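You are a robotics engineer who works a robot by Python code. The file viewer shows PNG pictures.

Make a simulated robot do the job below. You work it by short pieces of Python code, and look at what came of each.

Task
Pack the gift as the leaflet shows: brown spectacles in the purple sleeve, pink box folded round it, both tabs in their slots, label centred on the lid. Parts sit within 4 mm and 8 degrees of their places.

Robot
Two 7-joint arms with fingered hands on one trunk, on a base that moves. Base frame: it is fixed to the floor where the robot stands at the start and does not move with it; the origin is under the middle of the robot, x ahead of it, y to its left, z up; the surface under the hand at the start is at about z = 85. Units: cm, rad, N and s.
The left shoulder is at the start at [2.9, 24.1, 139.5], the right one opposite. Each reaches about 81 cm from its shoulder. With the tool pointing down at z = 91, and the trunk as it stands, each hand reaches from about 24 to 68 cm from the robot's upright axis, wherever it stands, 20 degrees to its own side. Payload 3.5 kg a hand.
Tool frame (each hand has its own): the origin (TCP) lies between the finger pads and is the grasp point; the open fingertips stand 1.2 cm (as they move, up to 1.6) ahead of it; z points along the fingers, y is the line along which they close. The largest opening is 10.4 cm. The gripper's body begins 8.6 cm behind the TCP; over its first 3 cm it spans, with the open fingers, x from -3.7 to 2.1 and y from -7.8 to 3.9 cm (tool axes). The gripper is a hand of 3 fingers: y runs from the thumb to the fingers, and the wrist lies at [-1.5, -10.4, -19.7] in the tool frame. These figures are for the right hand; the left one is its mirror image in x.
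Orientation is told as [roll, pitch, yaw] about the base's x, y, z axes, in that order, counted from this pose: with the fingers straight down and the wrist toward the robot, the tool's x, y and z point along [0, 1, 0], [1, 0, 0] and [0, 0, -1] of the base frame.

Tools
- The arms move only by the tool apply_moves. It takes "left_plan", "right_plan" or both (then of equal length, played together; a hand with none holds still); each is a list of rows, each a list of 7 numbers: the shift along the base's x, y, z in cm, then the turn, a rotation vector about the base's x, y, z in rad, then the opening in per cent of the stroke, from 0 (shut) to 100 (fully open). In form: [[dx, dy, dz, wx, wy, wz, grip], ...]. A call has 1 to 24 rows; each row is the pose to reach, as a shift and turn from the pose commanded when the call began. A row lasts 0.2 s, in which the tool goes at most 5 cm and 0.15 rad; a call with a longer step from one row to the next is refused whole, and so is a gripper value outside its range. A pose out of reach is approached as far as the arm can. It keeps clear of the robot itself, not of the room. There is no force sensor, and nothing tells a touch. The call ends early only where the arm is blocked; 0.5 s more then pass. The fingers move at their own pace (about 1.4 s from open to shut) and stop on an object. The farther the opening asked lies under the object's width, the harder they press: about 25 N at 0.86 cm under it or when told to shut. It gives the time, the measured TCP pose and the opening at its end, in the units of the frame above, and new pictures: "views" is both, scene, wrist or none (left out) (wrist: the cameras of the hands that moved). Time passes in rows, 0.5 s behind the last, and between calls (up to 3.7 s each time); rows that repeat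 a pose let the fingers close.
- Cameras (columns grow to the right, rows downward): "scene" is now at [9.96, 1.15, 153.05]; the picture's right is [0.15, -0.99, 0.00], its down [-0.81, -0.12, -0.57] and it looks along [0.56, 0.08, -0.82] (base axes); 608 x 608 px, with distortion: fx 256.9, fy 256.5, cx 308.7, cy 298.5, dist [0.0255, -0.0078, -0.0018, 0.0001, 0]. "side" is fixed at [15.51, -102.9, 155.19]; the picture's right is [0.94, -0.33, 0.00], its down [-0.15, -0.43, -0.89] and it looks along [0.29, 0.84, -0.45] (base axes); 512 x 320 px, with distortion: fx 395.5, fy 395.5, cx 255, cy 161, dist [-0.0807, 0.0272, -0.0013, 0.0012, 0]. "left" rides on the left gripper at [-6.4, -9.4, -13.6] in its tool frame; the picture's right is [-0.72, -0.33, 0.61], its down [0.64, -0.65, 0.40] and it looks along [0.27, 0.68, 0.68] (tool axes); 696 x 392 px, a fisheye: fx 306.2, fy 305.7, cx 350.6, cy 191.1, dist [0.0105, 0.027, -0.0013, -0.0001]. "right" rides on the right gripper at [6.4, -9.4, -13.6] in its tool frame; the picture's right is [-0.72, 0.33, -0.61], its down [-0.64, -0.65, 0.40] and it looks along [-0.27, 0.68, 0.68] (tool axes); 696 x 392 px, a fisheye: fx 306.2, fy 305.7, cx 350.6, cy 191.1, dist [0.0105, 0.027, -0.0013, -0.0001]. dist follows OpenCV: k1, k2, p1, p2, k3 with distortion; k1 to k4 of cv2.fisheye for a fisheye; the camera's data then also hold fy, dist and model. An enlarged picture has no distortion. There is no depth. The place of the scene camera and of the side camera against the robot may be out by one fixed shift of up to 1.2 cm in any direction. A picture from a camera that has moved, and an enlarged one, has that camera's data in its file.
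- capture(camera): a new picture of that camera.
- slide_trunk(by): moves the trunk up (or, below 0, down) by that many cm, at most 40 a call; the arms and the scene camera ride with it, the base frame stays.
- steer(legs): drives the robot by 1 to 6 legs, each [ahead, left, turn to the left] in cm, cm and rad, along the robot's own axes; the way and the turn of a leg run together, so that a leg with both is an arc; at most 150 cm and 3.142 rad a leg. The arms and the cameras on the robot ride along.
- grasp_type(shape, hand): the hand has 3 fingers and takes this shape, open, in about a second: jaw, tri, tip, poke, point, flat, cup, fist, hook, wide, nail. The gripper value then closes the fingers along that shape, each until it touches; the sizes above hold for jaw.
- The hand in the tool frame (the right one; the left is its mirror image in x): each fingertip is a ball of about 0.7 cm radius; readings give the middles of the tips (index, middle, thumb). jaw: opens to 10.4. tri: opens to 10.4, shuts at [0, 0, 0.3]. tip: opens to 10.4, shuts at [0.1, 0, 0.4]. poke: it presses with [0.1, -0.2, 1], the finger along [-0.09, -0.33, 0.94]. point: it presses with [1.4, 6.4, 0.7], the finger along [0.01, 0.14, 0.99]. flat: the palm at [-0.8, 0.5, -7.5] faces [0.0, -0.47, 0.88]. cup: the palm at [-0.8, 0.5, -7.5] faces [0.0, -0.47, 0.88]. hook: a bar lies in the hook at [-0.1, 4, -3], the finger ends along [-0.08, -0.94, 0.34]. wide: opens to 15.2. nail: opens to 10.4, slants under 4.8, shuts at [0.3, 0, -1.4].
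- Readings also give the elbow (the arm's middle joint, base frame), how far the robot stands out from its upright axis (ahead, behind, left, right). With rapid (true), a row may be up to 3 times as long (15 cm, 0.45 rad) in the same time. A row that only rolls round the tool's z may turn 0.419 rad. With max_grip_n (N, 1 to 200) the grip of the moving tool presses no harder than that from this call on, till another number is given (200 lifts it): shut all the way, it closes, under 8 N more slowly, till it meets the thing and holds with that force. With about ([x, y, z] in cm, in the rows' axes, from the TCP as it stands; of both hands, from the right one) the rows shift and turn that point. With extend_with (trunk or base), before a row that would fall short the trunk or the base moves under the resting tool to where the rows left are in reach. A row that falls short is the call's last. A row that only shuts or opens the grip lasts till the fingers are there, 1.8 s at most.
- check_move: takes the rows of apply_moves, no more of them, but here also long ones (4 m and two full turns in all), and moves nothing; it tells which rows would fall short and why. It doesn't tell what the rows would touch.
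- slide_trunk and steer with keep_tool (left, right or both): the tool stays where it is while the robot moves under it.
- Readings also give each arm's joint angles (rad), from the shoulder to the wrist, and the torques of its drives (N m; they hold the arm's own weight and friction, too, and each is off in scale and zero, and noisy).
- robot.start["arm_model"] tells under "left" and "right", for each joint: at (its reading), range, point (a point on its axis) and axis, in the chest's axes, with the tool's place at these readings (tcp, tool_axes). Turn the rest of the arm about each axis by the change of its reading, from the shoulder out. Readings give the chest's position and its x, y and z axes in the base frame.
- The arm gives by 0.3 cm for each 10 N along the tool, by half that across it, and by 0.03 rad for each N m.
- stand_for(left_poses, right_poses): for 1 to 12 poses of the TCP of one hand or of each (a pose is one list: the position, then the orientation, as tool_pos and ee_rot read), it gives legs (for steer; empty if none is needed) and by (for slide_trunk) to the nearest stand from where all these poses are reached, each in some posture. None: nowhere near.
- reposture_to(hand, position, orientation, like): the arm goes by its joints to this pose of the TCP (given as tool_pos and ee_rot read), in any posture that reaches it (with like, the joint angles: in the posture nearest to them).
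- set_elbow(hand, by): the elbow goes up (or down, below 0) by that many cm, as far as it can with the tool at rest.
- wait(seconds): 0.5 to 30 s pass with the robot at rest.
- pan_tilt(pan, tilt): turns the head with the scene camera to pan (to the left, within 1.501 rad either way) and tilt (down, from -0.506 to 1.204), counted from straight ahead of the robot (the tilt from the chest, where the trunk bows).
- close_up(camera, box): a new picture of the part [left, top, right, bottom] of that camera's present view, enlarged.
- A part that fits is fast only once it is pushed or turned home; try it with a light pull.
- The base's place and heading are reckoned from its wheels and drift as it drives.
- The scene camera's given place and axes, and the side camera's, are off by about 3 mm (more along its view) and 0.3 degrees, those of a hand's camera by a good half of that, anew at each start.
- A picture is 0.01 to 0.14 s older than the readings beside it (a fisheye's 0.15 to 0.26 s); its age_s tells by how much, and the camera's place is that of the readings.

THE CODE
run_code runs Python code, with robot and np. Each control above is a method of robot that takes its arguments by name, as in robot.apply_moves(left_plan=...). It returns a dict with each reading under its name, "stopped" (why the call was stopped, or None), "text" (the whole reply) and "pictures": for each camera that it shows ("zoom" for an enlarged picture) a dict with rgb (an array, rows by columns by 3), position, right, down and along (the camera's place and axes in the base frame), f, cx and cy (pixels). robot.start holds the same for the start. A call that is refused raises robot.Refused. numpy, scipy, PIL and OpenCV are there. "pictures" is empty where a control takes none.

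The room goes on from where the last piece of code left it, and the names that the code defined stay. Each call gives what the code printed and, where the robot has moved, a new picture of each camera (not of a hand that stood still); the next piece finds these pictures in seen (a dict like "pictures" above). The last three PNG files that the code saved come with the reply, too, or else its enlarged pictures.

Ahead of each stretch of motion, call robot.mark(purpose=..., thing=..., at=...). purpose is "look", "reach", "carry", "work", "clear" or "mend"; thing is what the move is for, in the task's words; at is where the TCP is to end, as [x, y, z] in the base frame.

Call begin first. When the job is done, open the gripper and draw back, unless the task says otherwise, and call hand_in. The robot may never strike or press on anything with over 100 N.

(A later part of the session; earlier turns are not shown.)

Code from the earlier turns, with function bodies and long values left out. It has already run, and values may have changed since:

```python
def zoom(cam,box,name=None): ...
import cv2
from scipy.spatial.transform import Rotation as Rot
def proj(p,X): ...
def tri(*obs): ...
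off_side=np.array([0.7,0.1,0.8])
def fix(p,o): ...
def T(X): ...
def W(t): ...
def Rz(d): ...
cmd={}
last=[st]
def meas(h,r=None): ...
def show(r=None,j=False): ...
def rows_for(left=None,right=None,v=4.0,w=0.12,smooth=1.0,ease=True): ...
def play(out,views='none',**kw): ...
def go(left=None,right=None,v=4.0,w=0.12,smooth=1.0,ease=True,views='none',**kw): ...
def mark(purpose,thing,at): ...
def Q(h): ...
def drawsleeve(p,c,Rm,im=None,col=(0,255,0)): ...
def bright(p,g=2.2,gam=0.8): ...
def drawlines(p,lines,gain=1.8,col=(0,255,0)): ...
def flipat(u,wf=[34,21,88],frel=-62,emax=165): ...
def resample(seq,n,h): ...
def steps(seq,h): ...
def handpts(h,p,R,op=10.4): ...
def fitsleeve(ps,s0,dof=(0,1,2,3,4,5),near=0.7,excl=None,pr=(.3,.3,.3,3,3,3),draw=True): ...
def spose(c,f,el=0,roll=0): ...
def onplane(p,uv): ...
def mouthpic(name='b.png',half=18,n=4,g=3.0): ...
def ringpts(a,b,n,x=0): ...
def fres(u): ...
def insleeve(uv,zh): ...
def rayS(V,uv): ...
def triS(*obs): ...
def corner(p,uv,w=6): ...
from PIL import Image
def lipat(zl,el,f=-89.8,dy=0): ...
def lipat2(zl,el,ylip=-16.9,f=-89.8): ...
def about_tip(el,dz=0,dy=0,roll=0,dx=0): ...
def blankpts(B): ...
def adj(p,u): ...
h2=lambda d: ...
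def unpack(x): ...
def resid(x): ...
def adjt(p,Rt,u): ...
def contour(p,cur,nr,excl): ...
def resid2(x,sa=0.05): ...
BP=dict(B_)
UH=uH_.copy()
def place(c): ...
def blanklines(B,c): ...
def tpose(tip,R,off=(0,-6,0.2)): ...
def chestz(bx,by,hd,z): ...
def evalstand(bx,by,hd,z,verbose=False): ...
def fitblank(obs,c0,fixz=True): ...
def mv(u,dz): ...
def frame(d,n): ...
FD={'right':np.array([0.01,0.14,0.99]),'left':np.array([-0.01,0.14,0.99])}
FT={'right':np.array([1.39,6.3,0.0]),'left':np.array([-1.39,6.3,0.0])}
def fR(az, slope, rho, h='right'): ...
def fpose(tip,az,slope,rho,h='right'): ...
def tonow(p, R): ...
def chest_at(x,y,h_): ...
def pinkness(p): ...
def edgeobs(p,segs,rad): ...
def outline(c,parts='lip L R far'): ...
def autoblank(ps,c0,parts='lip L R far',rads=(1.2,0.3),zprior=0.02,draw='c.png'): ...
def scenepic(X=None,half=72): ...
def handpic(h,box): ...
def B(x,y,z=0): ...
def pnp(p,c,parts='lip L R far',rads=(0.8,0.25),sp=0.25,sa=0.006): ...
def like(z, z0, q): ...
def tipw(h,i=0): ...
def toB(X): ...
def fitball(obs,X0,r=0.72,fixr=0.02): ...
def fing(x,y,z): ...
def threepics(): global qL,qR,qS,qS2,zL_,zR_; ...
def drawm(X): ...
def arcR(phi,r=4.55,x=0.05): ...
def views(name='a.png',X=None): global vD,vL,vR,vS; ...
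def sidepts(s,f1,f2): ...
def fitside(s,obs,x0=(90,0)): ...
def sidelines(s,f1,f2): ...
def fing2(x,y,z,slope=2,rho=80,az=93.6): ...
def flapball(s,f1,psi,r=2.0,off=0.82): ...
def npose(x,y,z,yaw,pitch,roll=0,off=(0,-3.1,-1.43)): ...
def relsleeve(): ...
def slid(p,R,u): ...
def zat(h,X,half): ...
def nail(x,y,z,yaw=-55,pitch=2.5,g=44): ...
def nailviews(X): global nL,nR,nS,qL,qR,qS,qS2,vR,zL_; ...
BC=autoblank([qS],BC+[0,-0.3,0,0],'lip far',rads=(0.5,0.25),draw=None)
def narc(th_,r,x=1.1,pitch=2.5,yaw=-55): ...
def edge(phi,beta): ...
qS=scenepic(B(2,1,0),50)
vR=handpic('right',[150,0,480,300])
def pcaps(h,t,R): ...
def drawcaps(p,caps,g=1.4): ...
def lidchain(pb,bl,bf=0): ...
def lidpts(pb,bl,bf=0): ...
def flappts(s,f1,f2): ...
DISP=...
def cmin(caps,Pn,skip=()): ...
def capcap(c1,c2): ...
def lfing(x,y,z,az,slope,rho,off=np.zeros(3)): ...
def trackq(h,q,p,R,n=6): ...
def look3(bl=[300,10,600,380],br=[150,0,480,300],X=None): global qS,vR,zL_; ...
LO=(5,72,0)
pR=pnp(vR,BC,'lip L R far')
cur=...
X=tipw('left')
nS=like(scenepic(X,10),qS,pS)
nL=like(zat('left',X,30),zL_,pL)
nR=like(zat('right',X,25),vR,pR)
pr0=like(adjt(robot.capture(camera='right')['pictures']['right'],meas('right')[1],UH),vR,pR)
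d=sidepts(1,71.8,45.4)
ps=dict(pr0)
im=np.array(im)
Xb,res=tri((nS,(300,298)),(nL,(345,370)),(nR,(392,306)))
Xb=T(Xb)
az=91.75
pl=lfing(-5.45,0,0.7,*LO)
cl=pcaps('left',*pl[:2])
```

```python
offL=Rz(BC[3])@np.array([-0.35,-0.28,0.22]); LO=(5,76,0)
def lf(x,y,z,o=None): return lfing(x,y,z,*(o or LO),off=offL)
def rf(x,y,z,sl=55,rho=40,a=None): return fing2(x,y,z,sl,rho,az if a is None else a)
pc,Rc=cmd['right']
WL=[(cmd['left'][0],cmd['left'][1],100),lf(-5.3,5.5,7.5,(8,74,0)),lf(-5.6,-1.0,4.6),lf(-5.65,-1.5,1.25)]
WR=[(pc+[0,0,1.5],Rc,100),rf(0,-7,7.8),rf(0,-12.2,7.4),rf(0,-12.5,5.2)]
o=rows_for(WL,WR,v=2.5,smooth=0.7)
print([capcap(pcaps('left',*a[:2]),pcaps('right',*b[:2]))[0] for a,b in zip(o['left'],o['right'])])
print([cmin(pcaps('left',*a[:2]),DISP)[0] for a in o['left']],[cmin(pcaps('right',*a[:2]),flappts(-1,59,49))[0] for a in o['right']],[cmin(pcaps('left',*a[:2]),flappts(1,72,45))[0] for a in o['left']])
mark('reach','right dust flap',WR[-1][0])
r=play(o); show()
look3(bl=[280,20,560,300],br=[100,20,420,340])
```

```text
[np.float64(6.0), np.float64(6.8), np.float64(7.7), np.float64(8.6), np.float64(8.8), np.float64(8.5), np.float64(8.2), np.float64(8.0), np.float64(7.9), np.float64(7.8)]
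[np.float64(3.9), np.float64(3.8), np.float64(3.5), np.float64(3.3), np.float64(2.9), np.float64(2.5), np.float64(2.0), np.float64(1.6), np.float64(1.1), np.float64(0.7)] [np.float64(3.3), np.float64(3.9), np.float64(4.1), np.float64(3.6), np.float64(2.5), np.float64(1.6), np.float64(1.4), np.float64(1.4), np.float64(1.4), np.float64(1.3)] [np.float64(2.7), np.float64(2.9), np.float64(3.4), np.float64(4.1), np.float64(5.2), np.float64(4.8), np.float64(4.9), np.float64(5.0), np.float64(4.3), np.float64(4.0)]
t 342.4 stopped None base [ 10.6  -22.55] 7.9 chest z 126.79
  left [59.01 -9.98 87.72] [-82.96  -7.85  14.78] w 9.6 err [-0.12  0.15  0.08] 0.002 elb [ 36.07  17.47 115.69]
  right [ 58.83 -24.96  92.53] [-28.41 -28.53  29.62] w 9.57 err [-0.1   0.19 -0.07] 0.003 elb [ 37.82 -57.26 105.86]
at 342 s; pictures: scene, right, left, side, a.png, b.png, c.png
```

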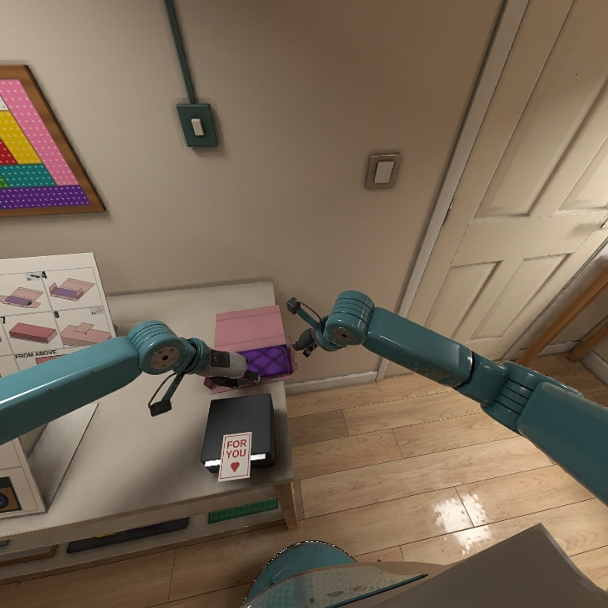

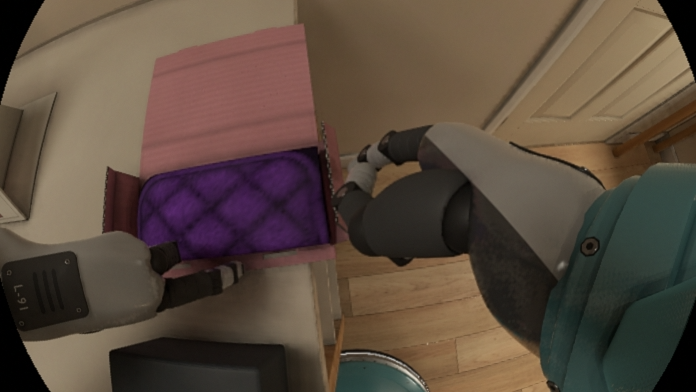

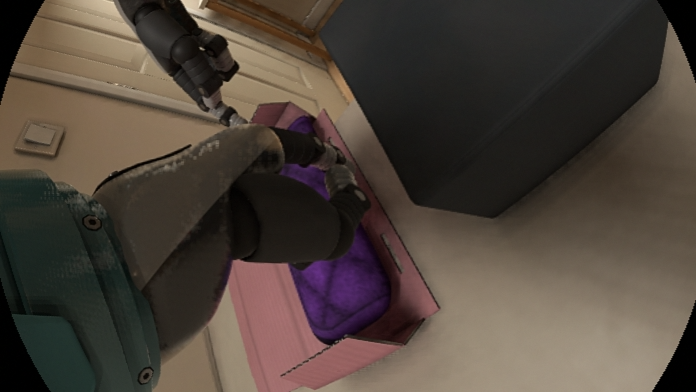

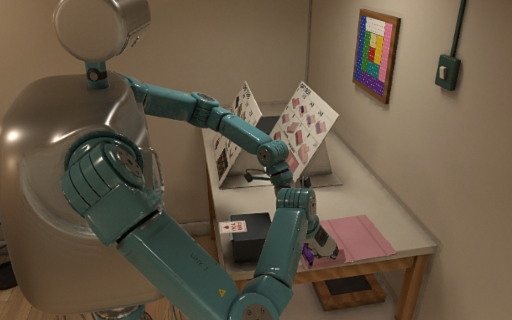

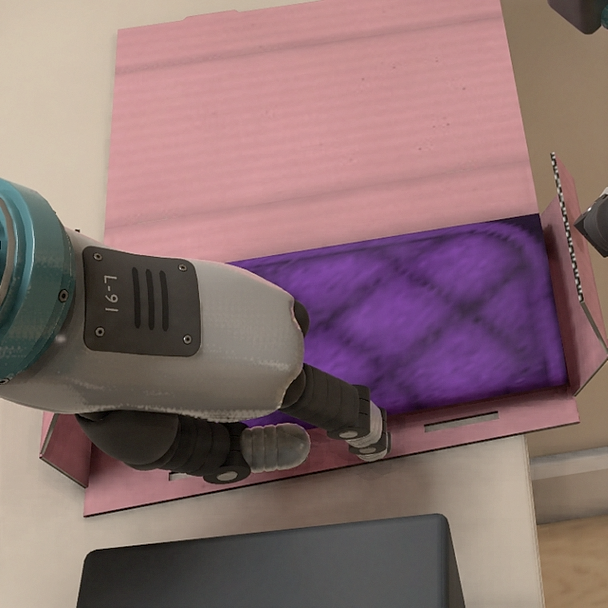

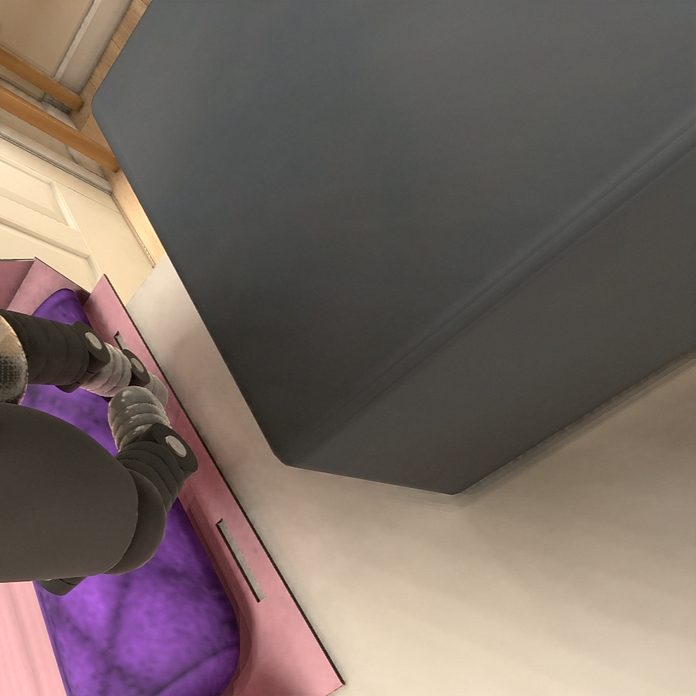

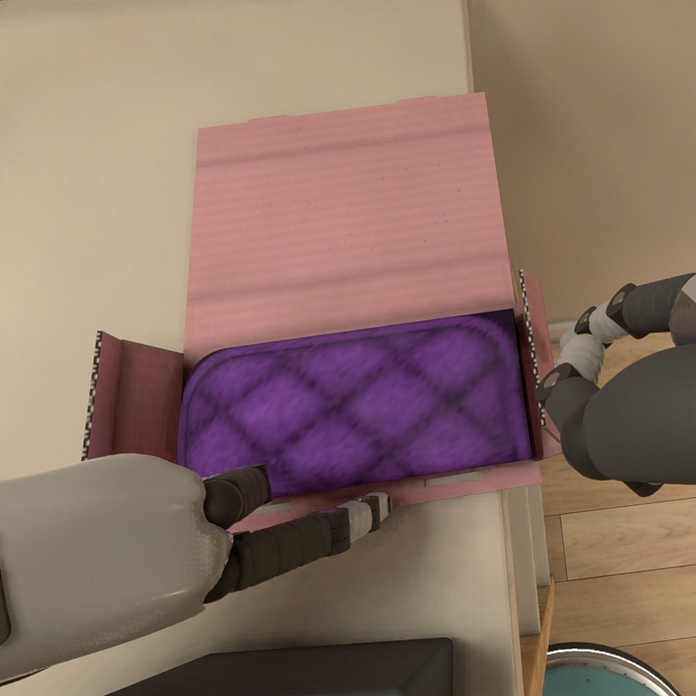

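```python
c1=autoblank([qS],BC,'lip L R far',draw=None)
pS=pnp(qS,BC,'lip L R far'); pR=pnp(vR,BC,'lip L R far')
cur=fitsleeve([pS,pR],cur,dof=(0,1,5),near=0.8,excl=[[(0,255,395,480)],[(0,450,400,696)]],draw=False); relsleeve()
X=tipw('left'); Xr=tipw('right'); print('kin tips',toB(X),toB(Xr))
Xe=X+Rz(BC[3])@[0.43,0.23,-0.2]; Xre=Xr+Rz(BC[3])@[0.3,0.2,-0.3]
nS=like(scenepic(X,10),qS,pS); nR=like(zat('right',X,22),vR,pR)
f=lambda p,X:np.array(Image.fromarray(drawcaps(p,[('t',X,X,0.72)],1.7)).resize((696,696)))
Image.fromarray(np.hstack([f(nS,Xe),f(nR,Xe)])).save('a.png')
zl0=handpic('left',[200,60,480,340]); pL=pnp(zl0,BC,'lip R')
mS=like(scenepic(Xr,10),qS,pS); mL=like(zat('left',Xr,22),zl0,pL); mR=like(zat('right',Xr,22),vR,pR)
Image.fromarray(np.hstack([f(mS,Xre),f(mL,Xre),f(mR,Xre)])).save('b.png')
```

```text
blank [ 64.51 -14.33  84.87   2.24] n [93] med res 0.15 mm
pnp n 94 shift [ 0.14 -0.04  0.34] rot deg [-0.11  0.22  0.12] med 0.15 mm
pnp n 117 shift [ 0.34 -0.16  0.36] rot deg [0.57 0.4  0.01] med 0.18 mm
sleeve centre [ 64.13 -15.1   86.15] mouth [ 64.4  -24.04  86.2 ] yaw -88.3 elev 0.3 roll 2.0 res 0.55 mm [128, 135]
sleeve rel [-0.36 -0.67  1.19] yaw -0.7
kin tips [-6.1  -1.64  1.61] [ -0.4  -12.22   5.16]
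pnp n 22 shift [0.27 0.44 0.16] rot deg [ 0.7  -0.01 -2.56] med 0.42 mm
at 342 s; pictures: a.png
```

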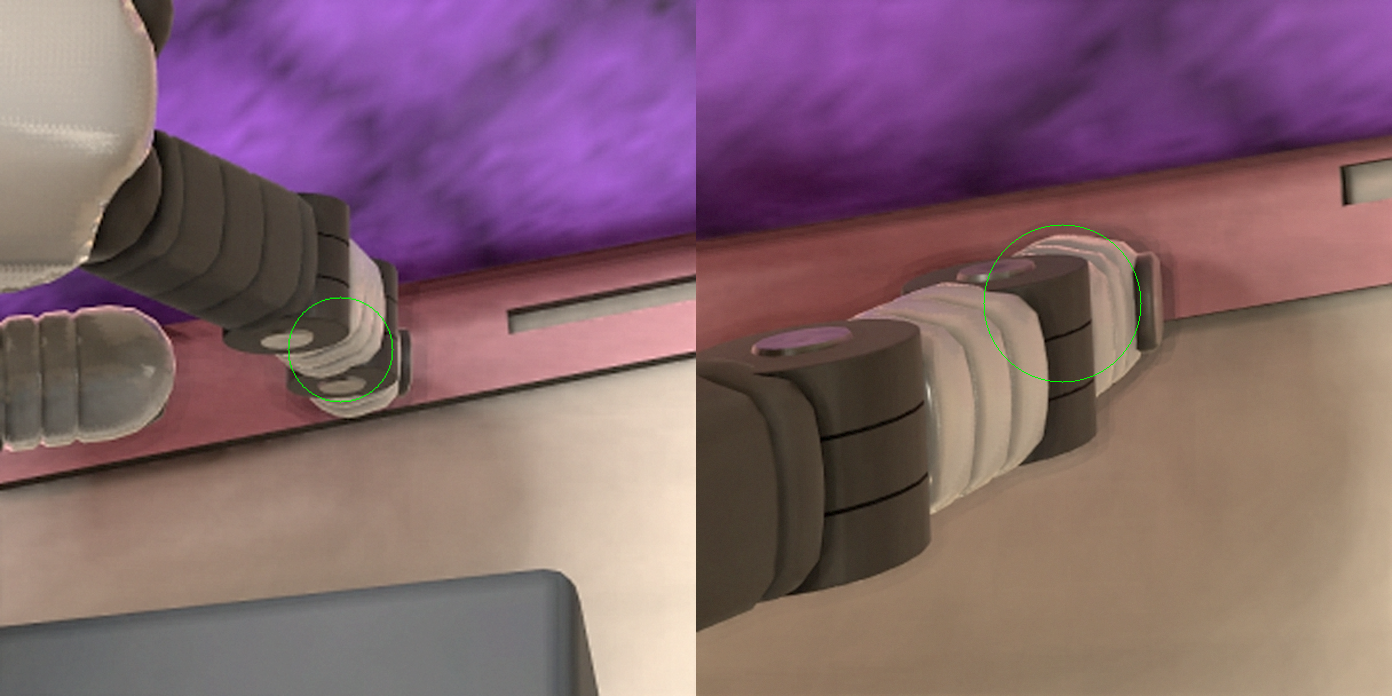

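```python
Xb,res=tri((nS,np.array([355,366])*608/696),(nR,(384,314))); Xb=T(Xb); print('ball',toB(Xb),res,'real-kin',toB(Xb)-toB(X))
p0=fix(robot.capture(camera='side')['pictures']['side'],off_side)
mL=zat('left',Xr,22)
for p,n in zip((mS,mL,mR),'abc'): Image.fromarray(f(p,Xre)).save(n+'.png')
```

```text
ball [-5.8  -1.53  1.19] [0.05 0.05] real-kin [ 0.3   0.12 -0.41]
at 342 s; pictures: a.png, b.png, c.png
```

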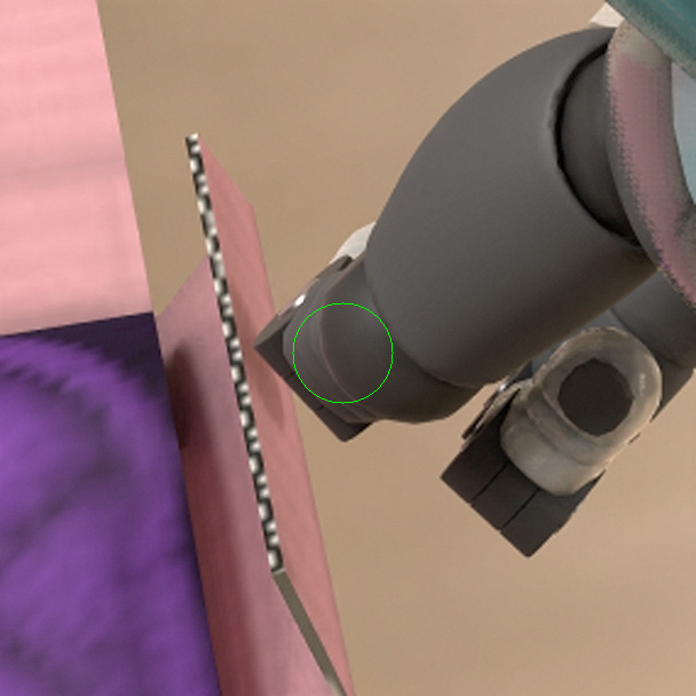

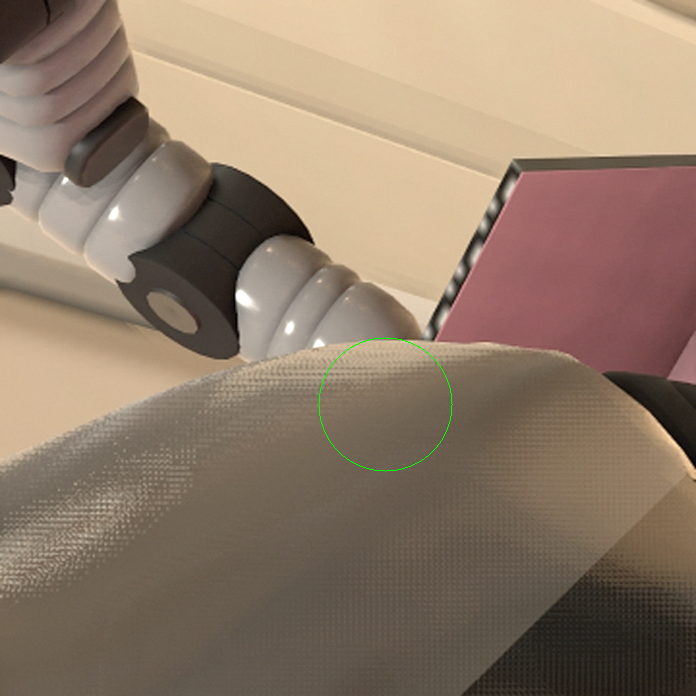

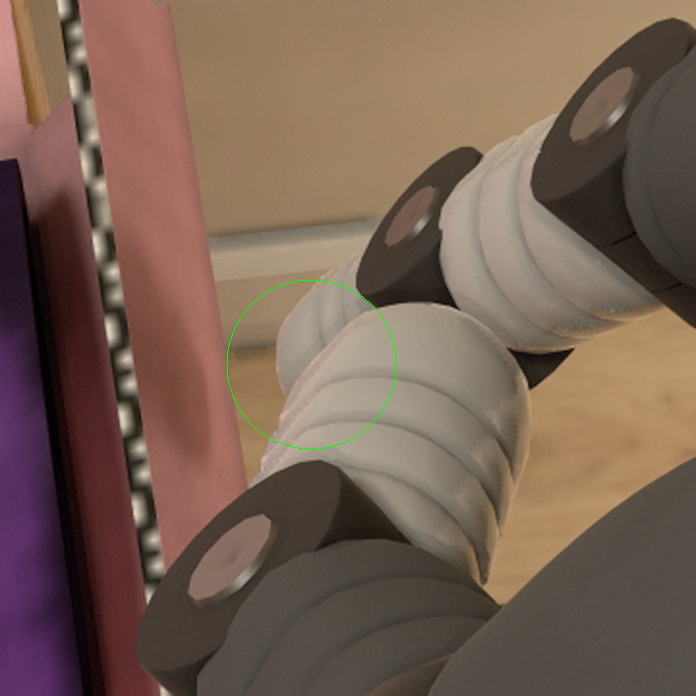

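```python
mark('mend','purple sleeve',lf(-4.8,-1.5,1.25)[0])
r=go(left=[lf(-4.8,-1.5,1.25)],v=0.3,smooth=0)
def chk(exS,exR,draw=True):
    global cur,pS,pR,c1,qS,vR
    qS=scenepic(B(2,1,0),50); vR=handpic('right',[100,20,420,340])
    c1=autoblank([qS],BC,'lip L R far',draw=None); pS=pnp(qS,BC,'lip L R far'); pR=pnp(vR,BC,'lip L R far')
    cur=fitsleeve([pS,pR],cur,dof=(0,1,5),near=0.8,excl=[exS,exR],draw=draw); relsleeve()
chk([(0,245,395,480)],[(0,440,400,696)])
```

```text
t 343.7 stopped None base [ 10.6  -22.55] 7.9 chest z 126.79
  left [59.97 -9.95 87.7 ] [-83.07  -7.85  14.78] w 0.01 err [0.   0.15 0.06] 0.002 elb [ 36.62  16.65 115.12]
  right [ 58.84 -24.96  92.54] [-28.47 -28.48  29.56] w 9.57 err [-0.09  0.19 -0.06] 0.004 elb [ 37.82 -57.26 105.86]
blank [ 64.71 -14.29  84.86   2.16] n [92] med res 0.15 mm
pnp n 92 shift [-0.04 -0.11  0.37] rot deg [-0.12  0.24  0.18] med 0.14 mm
pnp n 117 shift [ 0.17 -0.2   0.39] rot deg [0.55 0.39 0.11] med 0.19 mm
sleeve centre [ 64.18 -15.08  86.15] mouth [ 64.48 -24.03  86.2 ] yaw -88.1 elev 0.3 roll 2.0 res 0.54 mm [119, 135]
sleeve rel [-0.31 -0.66  1.19] yaw -0.5
at 344 s; pictures: scene, left, side, a.png
```

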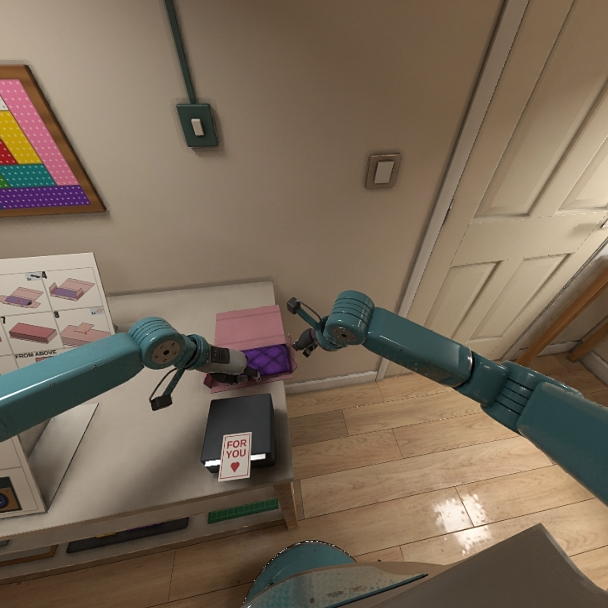

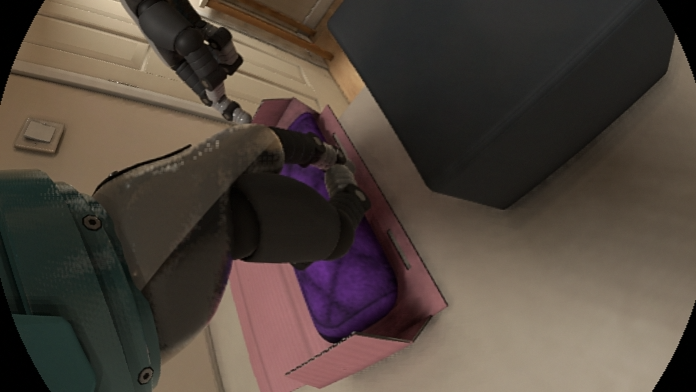

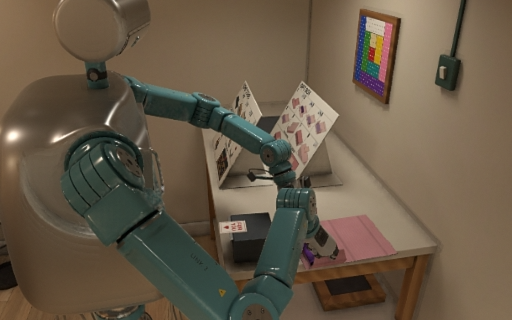

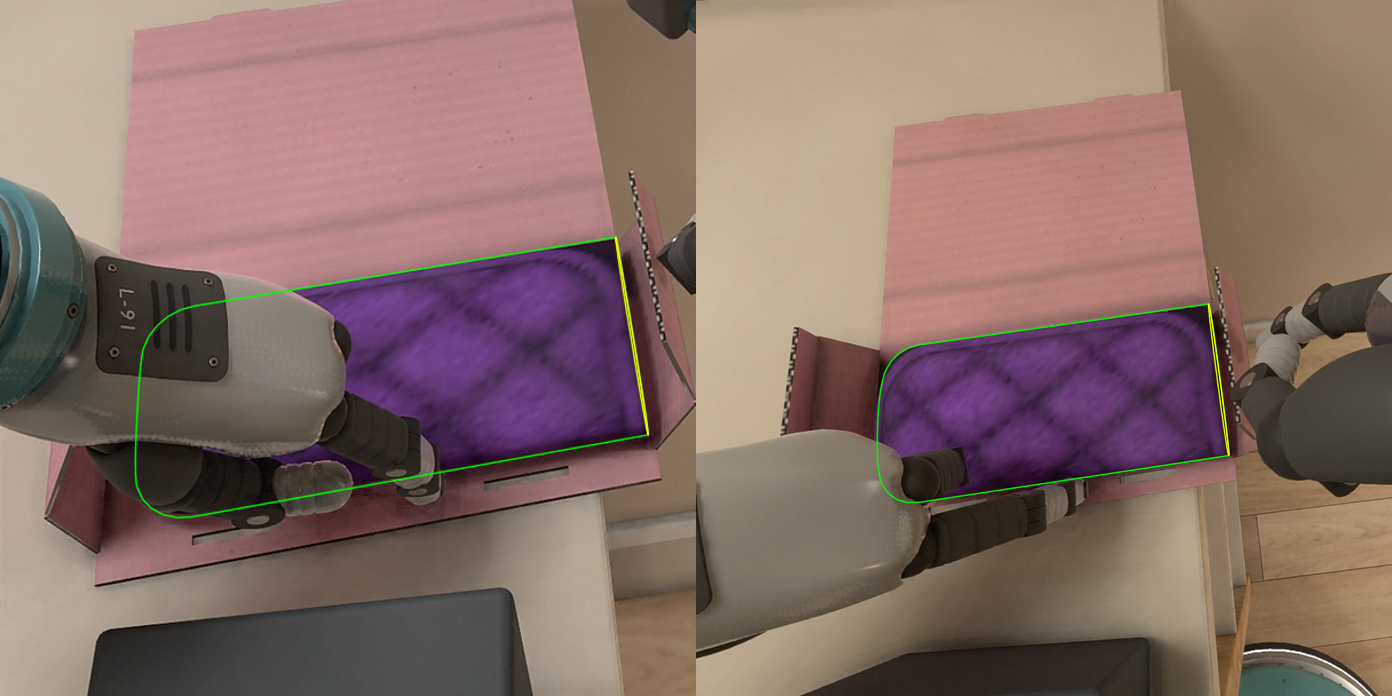

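```python
BC[0]+=0.20; BC[1]+=0.04; BC[3]-=0.1
pc,Rc=cmd['left']; t0=pc+Rc@FT['left']
ex=Rz(BC[3])@[1,0,0]; ey=Rz(BC[3])@[0,1,0]
def rollL(t,R,deg):
    R2=Rot.from_rotvec(ey*np.radians(deg)).as_matrix()@R; return (t-R2@FT['left'],R2,100)
t1=t0-0.08*ex+[0,0,-0.8]
w1=rollL(t1,Rc,0); w2=rollL(t1+0.2*ex,Rc,16)
c=pcaps('left',*w2[:2]); print(w2[1]@FD['left'],cmin(c,flappts(1,72,45)),[(n,round(min(toB(a)[2],toB(b)[2])-r_,1)) for n,a,b,r_ in c],trackq('left',Q('left'),*w2[:2])[1:3])
mark('mend','purple sleeve',w2[0])
r=go(left=[w1],v=0.4,smooth=0)
r=go(left=[w2],v=1.0,w=0.06,smooth=0)
chk([(0,150,410,480)],[(0,380,410,696)]); show(j=True)
```

```text
[-0.04  0.01 -1.  ] (np.float64(2.5), 'th3') [('index', np.float64(-0.1)), ('index2', np.float64(4.1)), ('mid1', np.float64(3.5)), ('mid2', np.float64(3.8)), ('mid3', np.float64(4.3)), ('th1', np.float64(3.0)), ('th2', np.float64(3.4)), ('th3', np.float64(5.9)), ('palm', np.float64(7.8)), ('wrist', np.float64(13.0)), ('cam', np.float64(14.6)), ('mount', np.float64(16.7))] (np.float64(0.0007257335718870636), np.float64(0.6848168177906115))
t 344.7 stopped None base [ 10.6  -22.55] 7.9 chest z 126.79
  left [59.9  -9.92 87.01] [-83.13  -7.62  14.9 ] w 9.63 err [0.01 0.18 0.17] 0.005 elb [ 36.54  16.79 114.68]
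  right [ 58.84 -24.96  92.54] [-28.47 -28.48  29.56] w 9.57 err [-0.09  0.19 -0.06] 0.004 elb [ 37.82 -57.26 105.86]
t 346.6 stopped None base [ 10.6  -22.55] 7.9 chest z 126.68
  left [60.39 -9.99 86.73] [-85.25  -8.42  -1.43] w 9.63 err [-0.01  0.1   0.17] 0.007 elb [ 39.03  12.01 114.93]
  right [ 58.82 -24.98  92.55] [-28.53 -28.53  29.68] w 9.57 err [-0.11  0.18 -0.05] 0.005 elb [ 37.99 -57.24 105.9 ]
blank [ 64.73 -14.27  84.89   2.13] n [83] med res 0.11 mm
pnp n 81 shift [0.03 0.09 0.34] rot deg [-0.23  0.17  0.09] med 0.13 mm
pnp n 117 shift [ 0.31 -0.16  0.37] rot deg [ 0.58  0.38 -0.04] med 0.19 mm
sleeve centre [ 64.49 -15.11  86.15] mouth [ 64.84 -24.05  86.2 ] yaw -87.8 elev 0.3 roll 2.0 res 0.54 mm [98, 118]
sleeve rel [-0.2  -0.73  1.19] yaw -0.1
t 346.6 stopped None base [ 10.6  -22.55] 7.9 chest z 126.68
  left [60.39 -9.99 86.73] [-85.25  -8.42  -1.43] w 9.63 err [-0.01  0.1   0.17] 0.007 elb [ 39.03  12.01 114.93]
     q [ 1.24  0.3  -1.5   1.08  1.68 -1.04 -0.98] tq [13.93  0.24  4.53  1.26 -0.15  0.21  0.04] tips [[-1.4, 6.25, -0.13], [1.07, -0.63, -5.8], [-1.65, 3.2, -2.64]]
  right [ 58.82 -24.98  92.55] [-28.53 -28.53  29.68] w 9.57 err [-0.11  0.18 -0.05] 0.005 elb [ 37.99 -57.24 105.9 ]
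     q [ 0.7   0.57 -0.86  1.93  0.65 -1.45  1.86] tq [ 9.74  1.72  4.58  3.42 -0.24  0.42 -0.05] tips [[1.43, 6.29, 0.03], [-1.04, -0.73, -5.68], [1.76, 3.06, -2.68]]
at 347 s; pictures: scene, left, side, a.png
```

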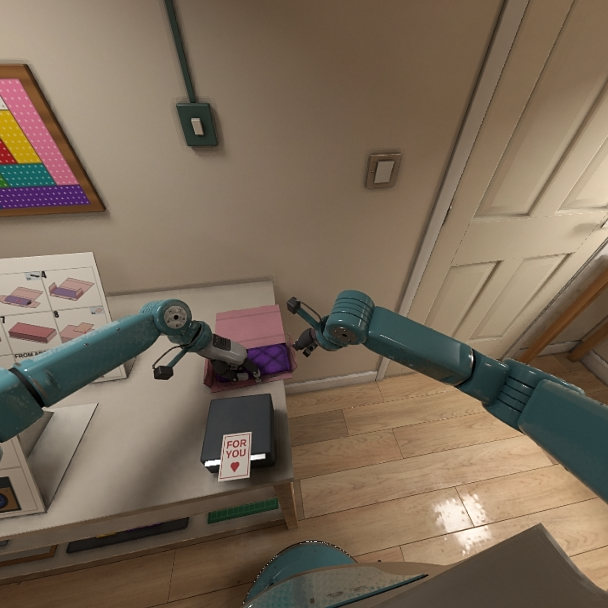

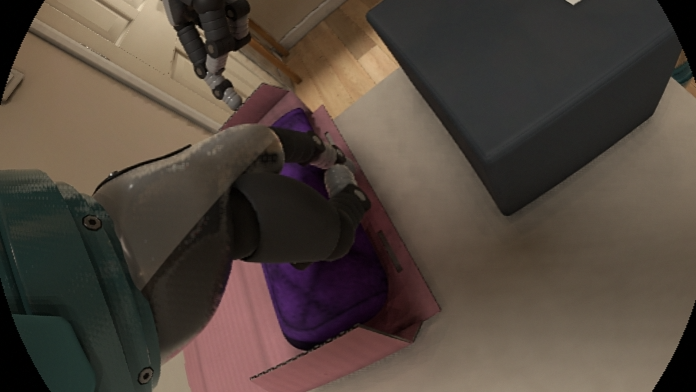

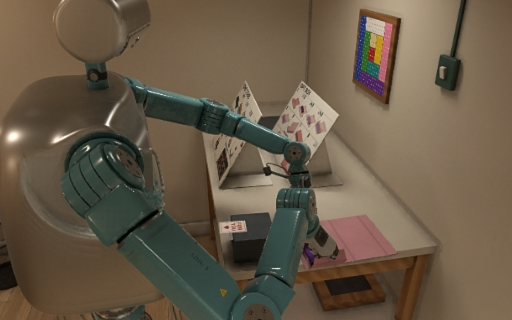

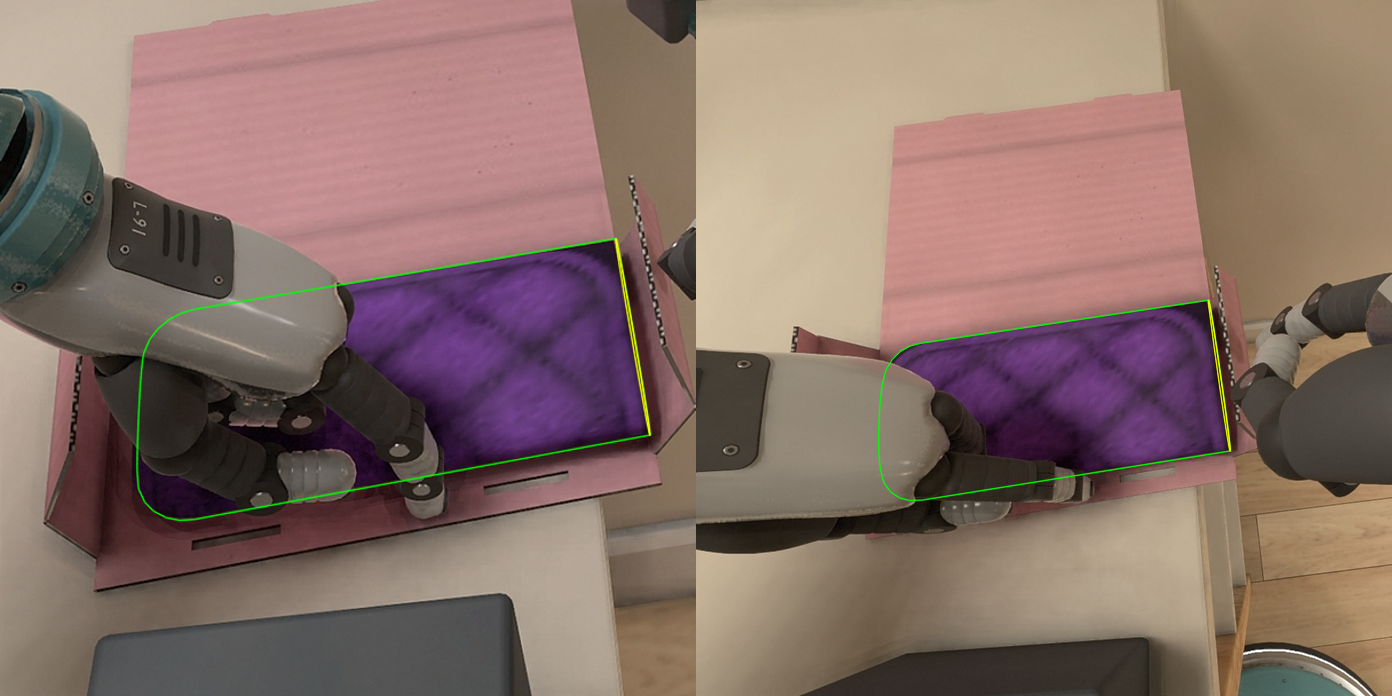

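```python
t2=t1+0.3*ex+[0,0,-0.3]; w3=rollL(t2,Rc,23)
mark('work','right dust flap',rf(0,-7.9,3.9)[0])
r=go(left=[w3],v=0.5,w=0.06,smooth=0)
r=go(right=[rf(0,-11.3,4.85),rf(0,-9.35,4.62),rf(0,-7.95,3.9)],v=0.7,smooth=0.6)
def sideviewsR(X):
    global nS,nL,nR,qS,vR,pS,pR,pL,zl0,nD
    qS=scenepic(B(2,1,0),50); vR=handpic('right',[100,20,440,360]); pS=pnp(qS,BC,'lip L R far'); pR=pnp(vR,BC,'lip L R far')
    p0=fix(robot.capture(camera='side')['pictures']['side'],off_side); u=proj(p0,W(X))[0]; nD=fix(zoom('side',[int(u[0]-40),int(u[1]-25),int(u[0]+40),int(u[1]+25)]),off_side)
    nS=like(scenepic(X,18),qS,pS); nR=like(zat('right',X,55),vR,pR); nL=zat('left',X,45)
    Image.fromarray(np.hstack([np.array(Image.fromarray(bright(p,1.6)).resize((696,696))) for p in (nS,nR)])).save('a.png'); Image.fromarray(bright(nL,1.6)).save('b.png'); Image.fromarray(bright(nD,1.5)).resize((1024,640),Image.BICUBIC).save('c.png')
sideviewsR(B(0,-8.5,2)); print(toB(tipw('right')))
```

```text
t 347.7 stopped None base [ 10.6  -22.55] 7.9 chest z 126.69
  left [ 60.51 -10.04  86.58] [-86.8   -8.08  -8.42] w 0.0 err [-0.09  0.04  0.47] 0.017 elb [ 39.88   8.79 114.65]
  right [ 58.8  -24.95  92.56] [-28.47 -28.36  29.68] w 9.57 err [-0.13  0.21 -0.04] 0.007 elb [ 38.17 -57.34 106.06]
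t 350.0 stopped None base [ 10.6  -22.55] 7.9 chest z 126.69
  left [60.46 -9.88 86.5 ] [-86.91  -8.08  -8.48] w 9.62 err [-0.14  0.19  0.39] 0.018 elb [ 39.88   8.79 114.65]
  right [ 58.82 -20.47  91.44] [-28.47 -28.3   29.68] w 0.01 err [-0.11  0.1   0.14] 0.008 elb [ 38.9  -53.18 104.72]
pnp n 72 shift [0.01 0.08 0.22] rot deg [-0.18  0.14  0.04] med 0.15 mm
pnp n 107 shift [ 0.39 -0.2   0.26] rot deg [0.45 0.61 0.13] med 0.17 mm
[-0.32 -7.8   4.19]
at 350 s; pictures: scene, right, left, side, a.png, b.png, c.png
```

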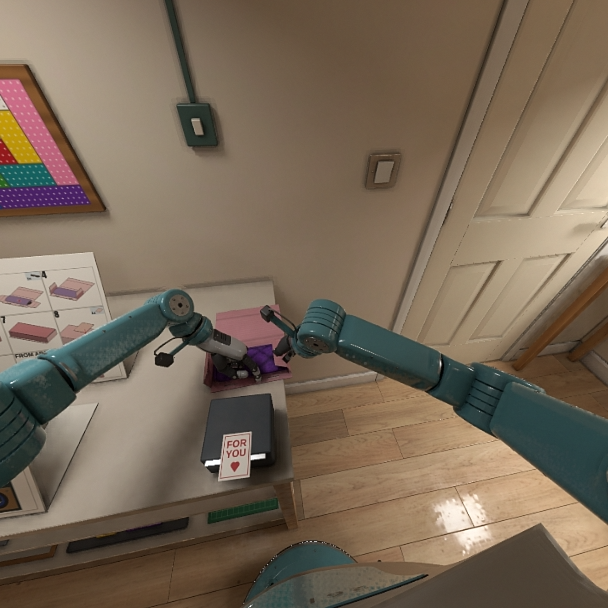

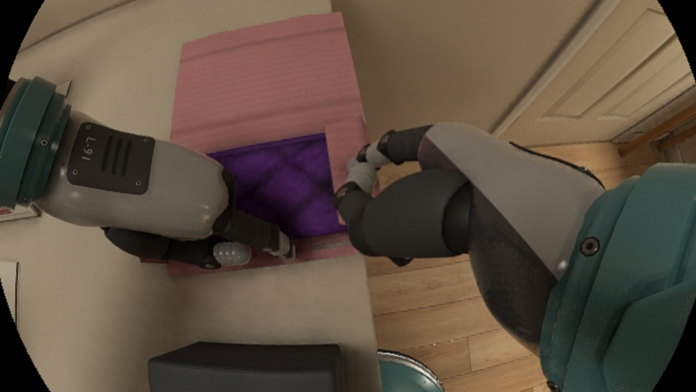

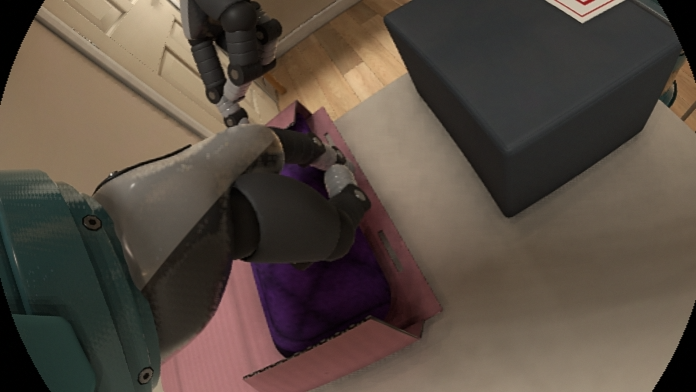

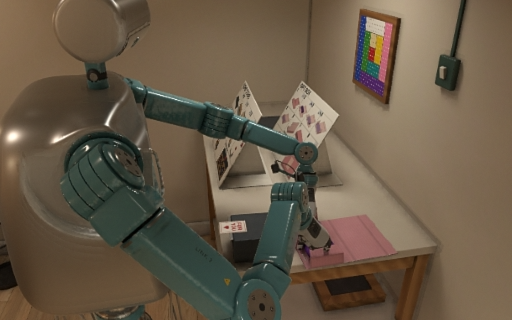

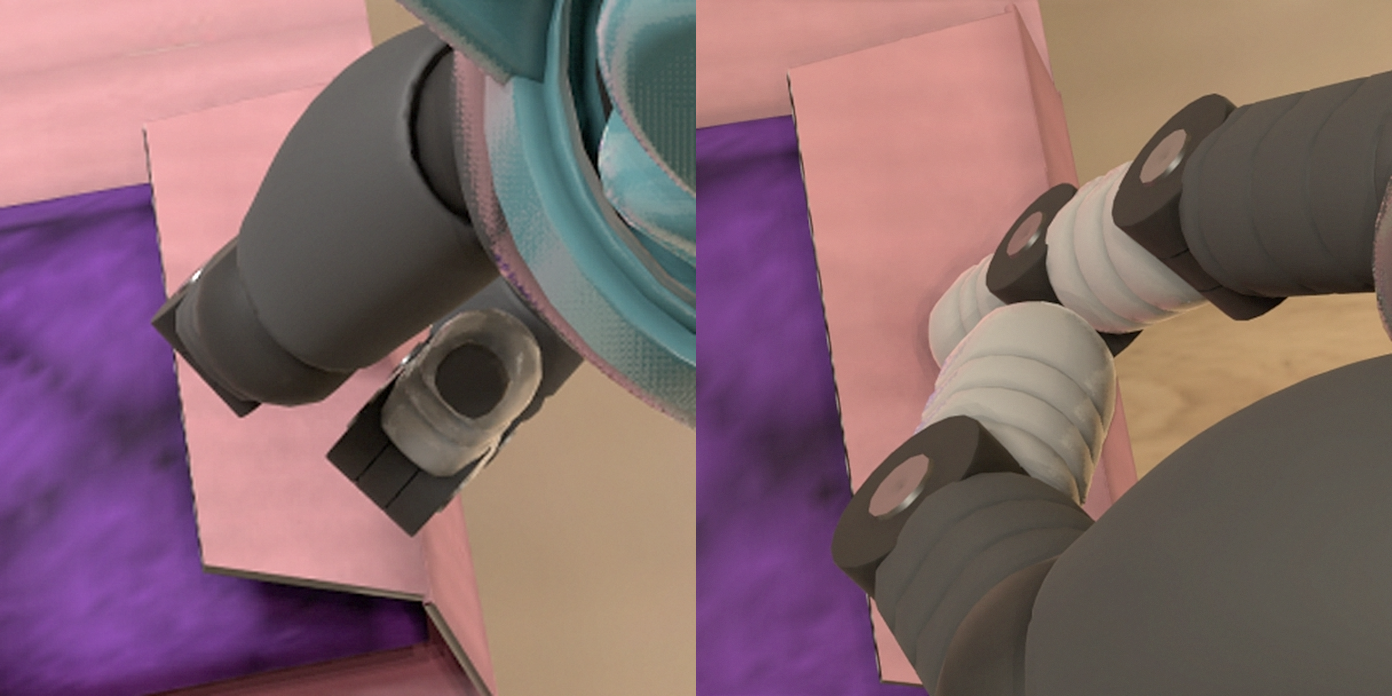

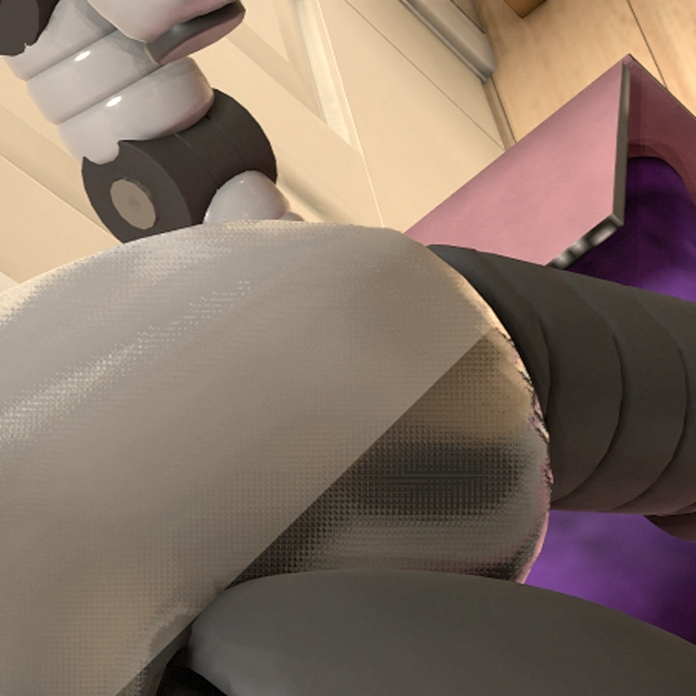

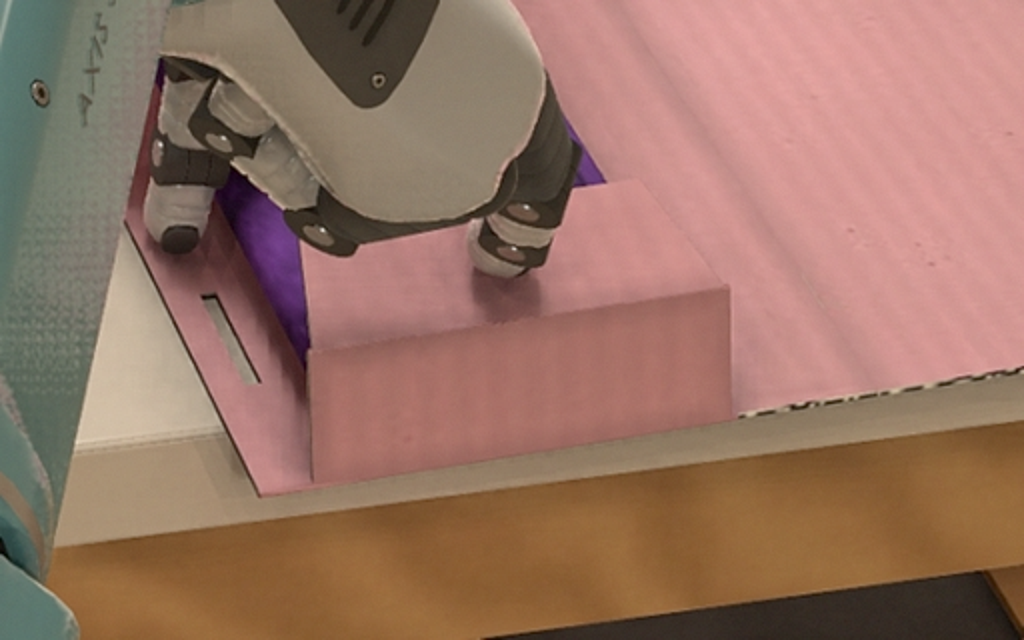

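```python
u=fitside(-1,[(nS,{'2b':(145,127),'2f':(204,567),'1f':(428,601)},608/696),(nR,{'2b':(93,70),'1b':(316,8),'2f':(185,681)},1)],(100,60))
print({k:toB(v) for k,v in sidepts(-1,*u).items()})
zl0=handpic('left',[150,80,460,390]); pL=pnp(zl0,BC,'lip L far')
Image.fromarray(drawlines(pL,blanklines(BP,BC),1.8)).save('b.png'); Image.fromarray(bright(qS,1.5)).save('c.png')
Image.fromarray(drawsleeve(dict(pL,rgb=bright(pL,1.8)),*cur)).save('a.png')
```

```text
wall 105.1 flap 62.5 res px 3.9
{'0f': array([-4.68, -9.72, -0.09]), '0b': array([ 4.68, -9.72, -0.09]), '1f': array([-4.68, -8.96,  2.75]), '1b': array([ 4.68, -8.96,  2.75]), '2f': array([-3.88, -6.05,  3.4 ]), '2b': array([ 3.88, -6.05,  3.4 ])}
pnp n 49 shift [ 0.26  0.13 -0.07] rot deg [0.01 0.16 0.02] med 0.13 mm
at 350 s; pictures: b.png, c.png, a.png
```

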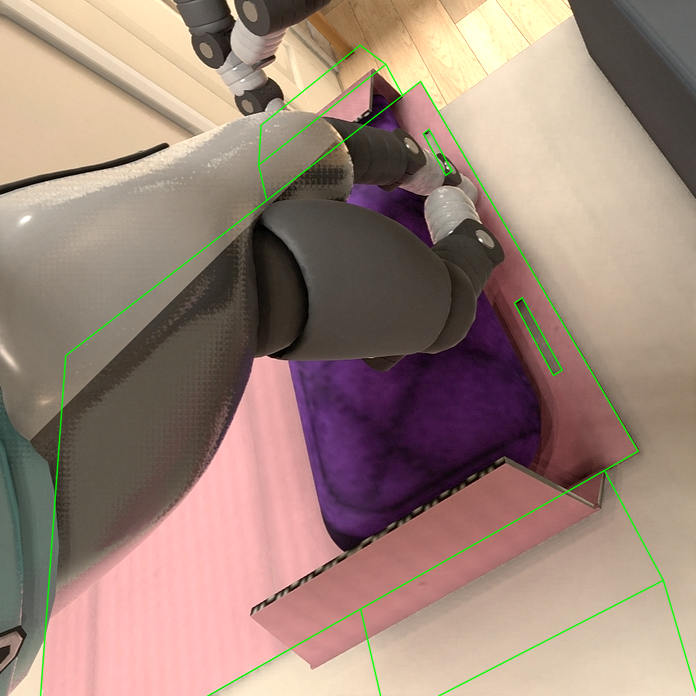

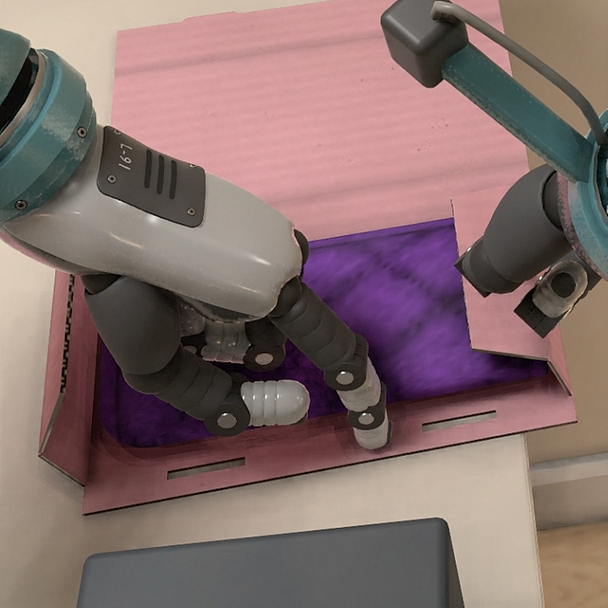

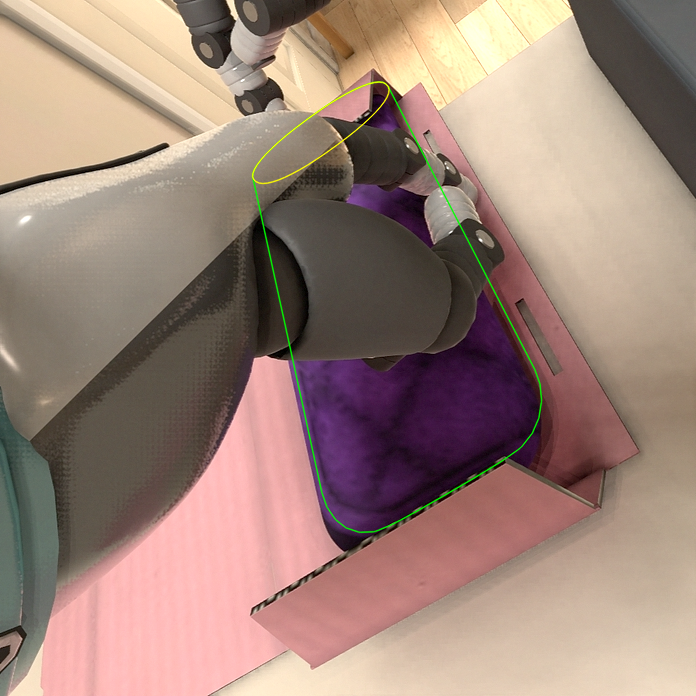

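```python
g0=(cur[0]+0.65*ey+0.1*ex,cur[1])
cur=fitsleeve([pS,pL,pR],g0,dof=(0,1,5),near=0.5,excl=[[(0,0,310,385),(105,300,395,432),(448,0,608,372)],[(0,0,500,372),(345,452,515,600)],[(0,0,290,696),(455,0,696,696)]]); relsleeve()
```

```text
sleeve centre [ 64.71 -14.37  86.15] mouth [ 65.04 -23.32  86.2 ] yaw -87.9 elev 0.3 roll 2.0 res 0.63 mm [103, 68, 32]
sleeve rel [ 0.05 -0.    1.19] yaw -0.2
at 350 s; pictures: none, as the robot has not moved
```

```python
r=robot.wait(seconds=3.5); last[0]=r
mark('work','right dust flap',rf(0,-9.7,3.4)[0])
r=go(right=[rf(0,-8.6,3.68),rf(0,-9.7,3.42)],v=0.4,smooth=0.5)
sideviewsR(B(0,-9.5,2)); print(toB(tipw('right')))
```

```text
t 355.3 stopped None base [ 10.6  -22.55] 7.9 chest z 126.5
  left [ 60.59 -10.11  86.43] [-86.8   -7.91  -8.54] w 9.62 err [-0.01 -0.03  0.32] 0.020 elb [ 39.88   8.79 114.65]
  right [ 58.92 -22.13  91.02] [-28.13 -27.73  29.97] w 0.0 err [-0.08  0.19  0.2 ] 0.018 elb [ 37.98 -54.92 104.73]
pnp n 71 shift [0.01 0.04 0.19] rot deg [-0.15  0.14  0.05] med 0.18 mm
pnp n 114 shift [ 0.37 -0.25  0.34] rot deg [0.54 0.6  0.07] med 0.19 mm
[-0.42 -9.51  3.59]
at 356 s; pictures: scene, right, side, a.png, b.png, c.png
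```

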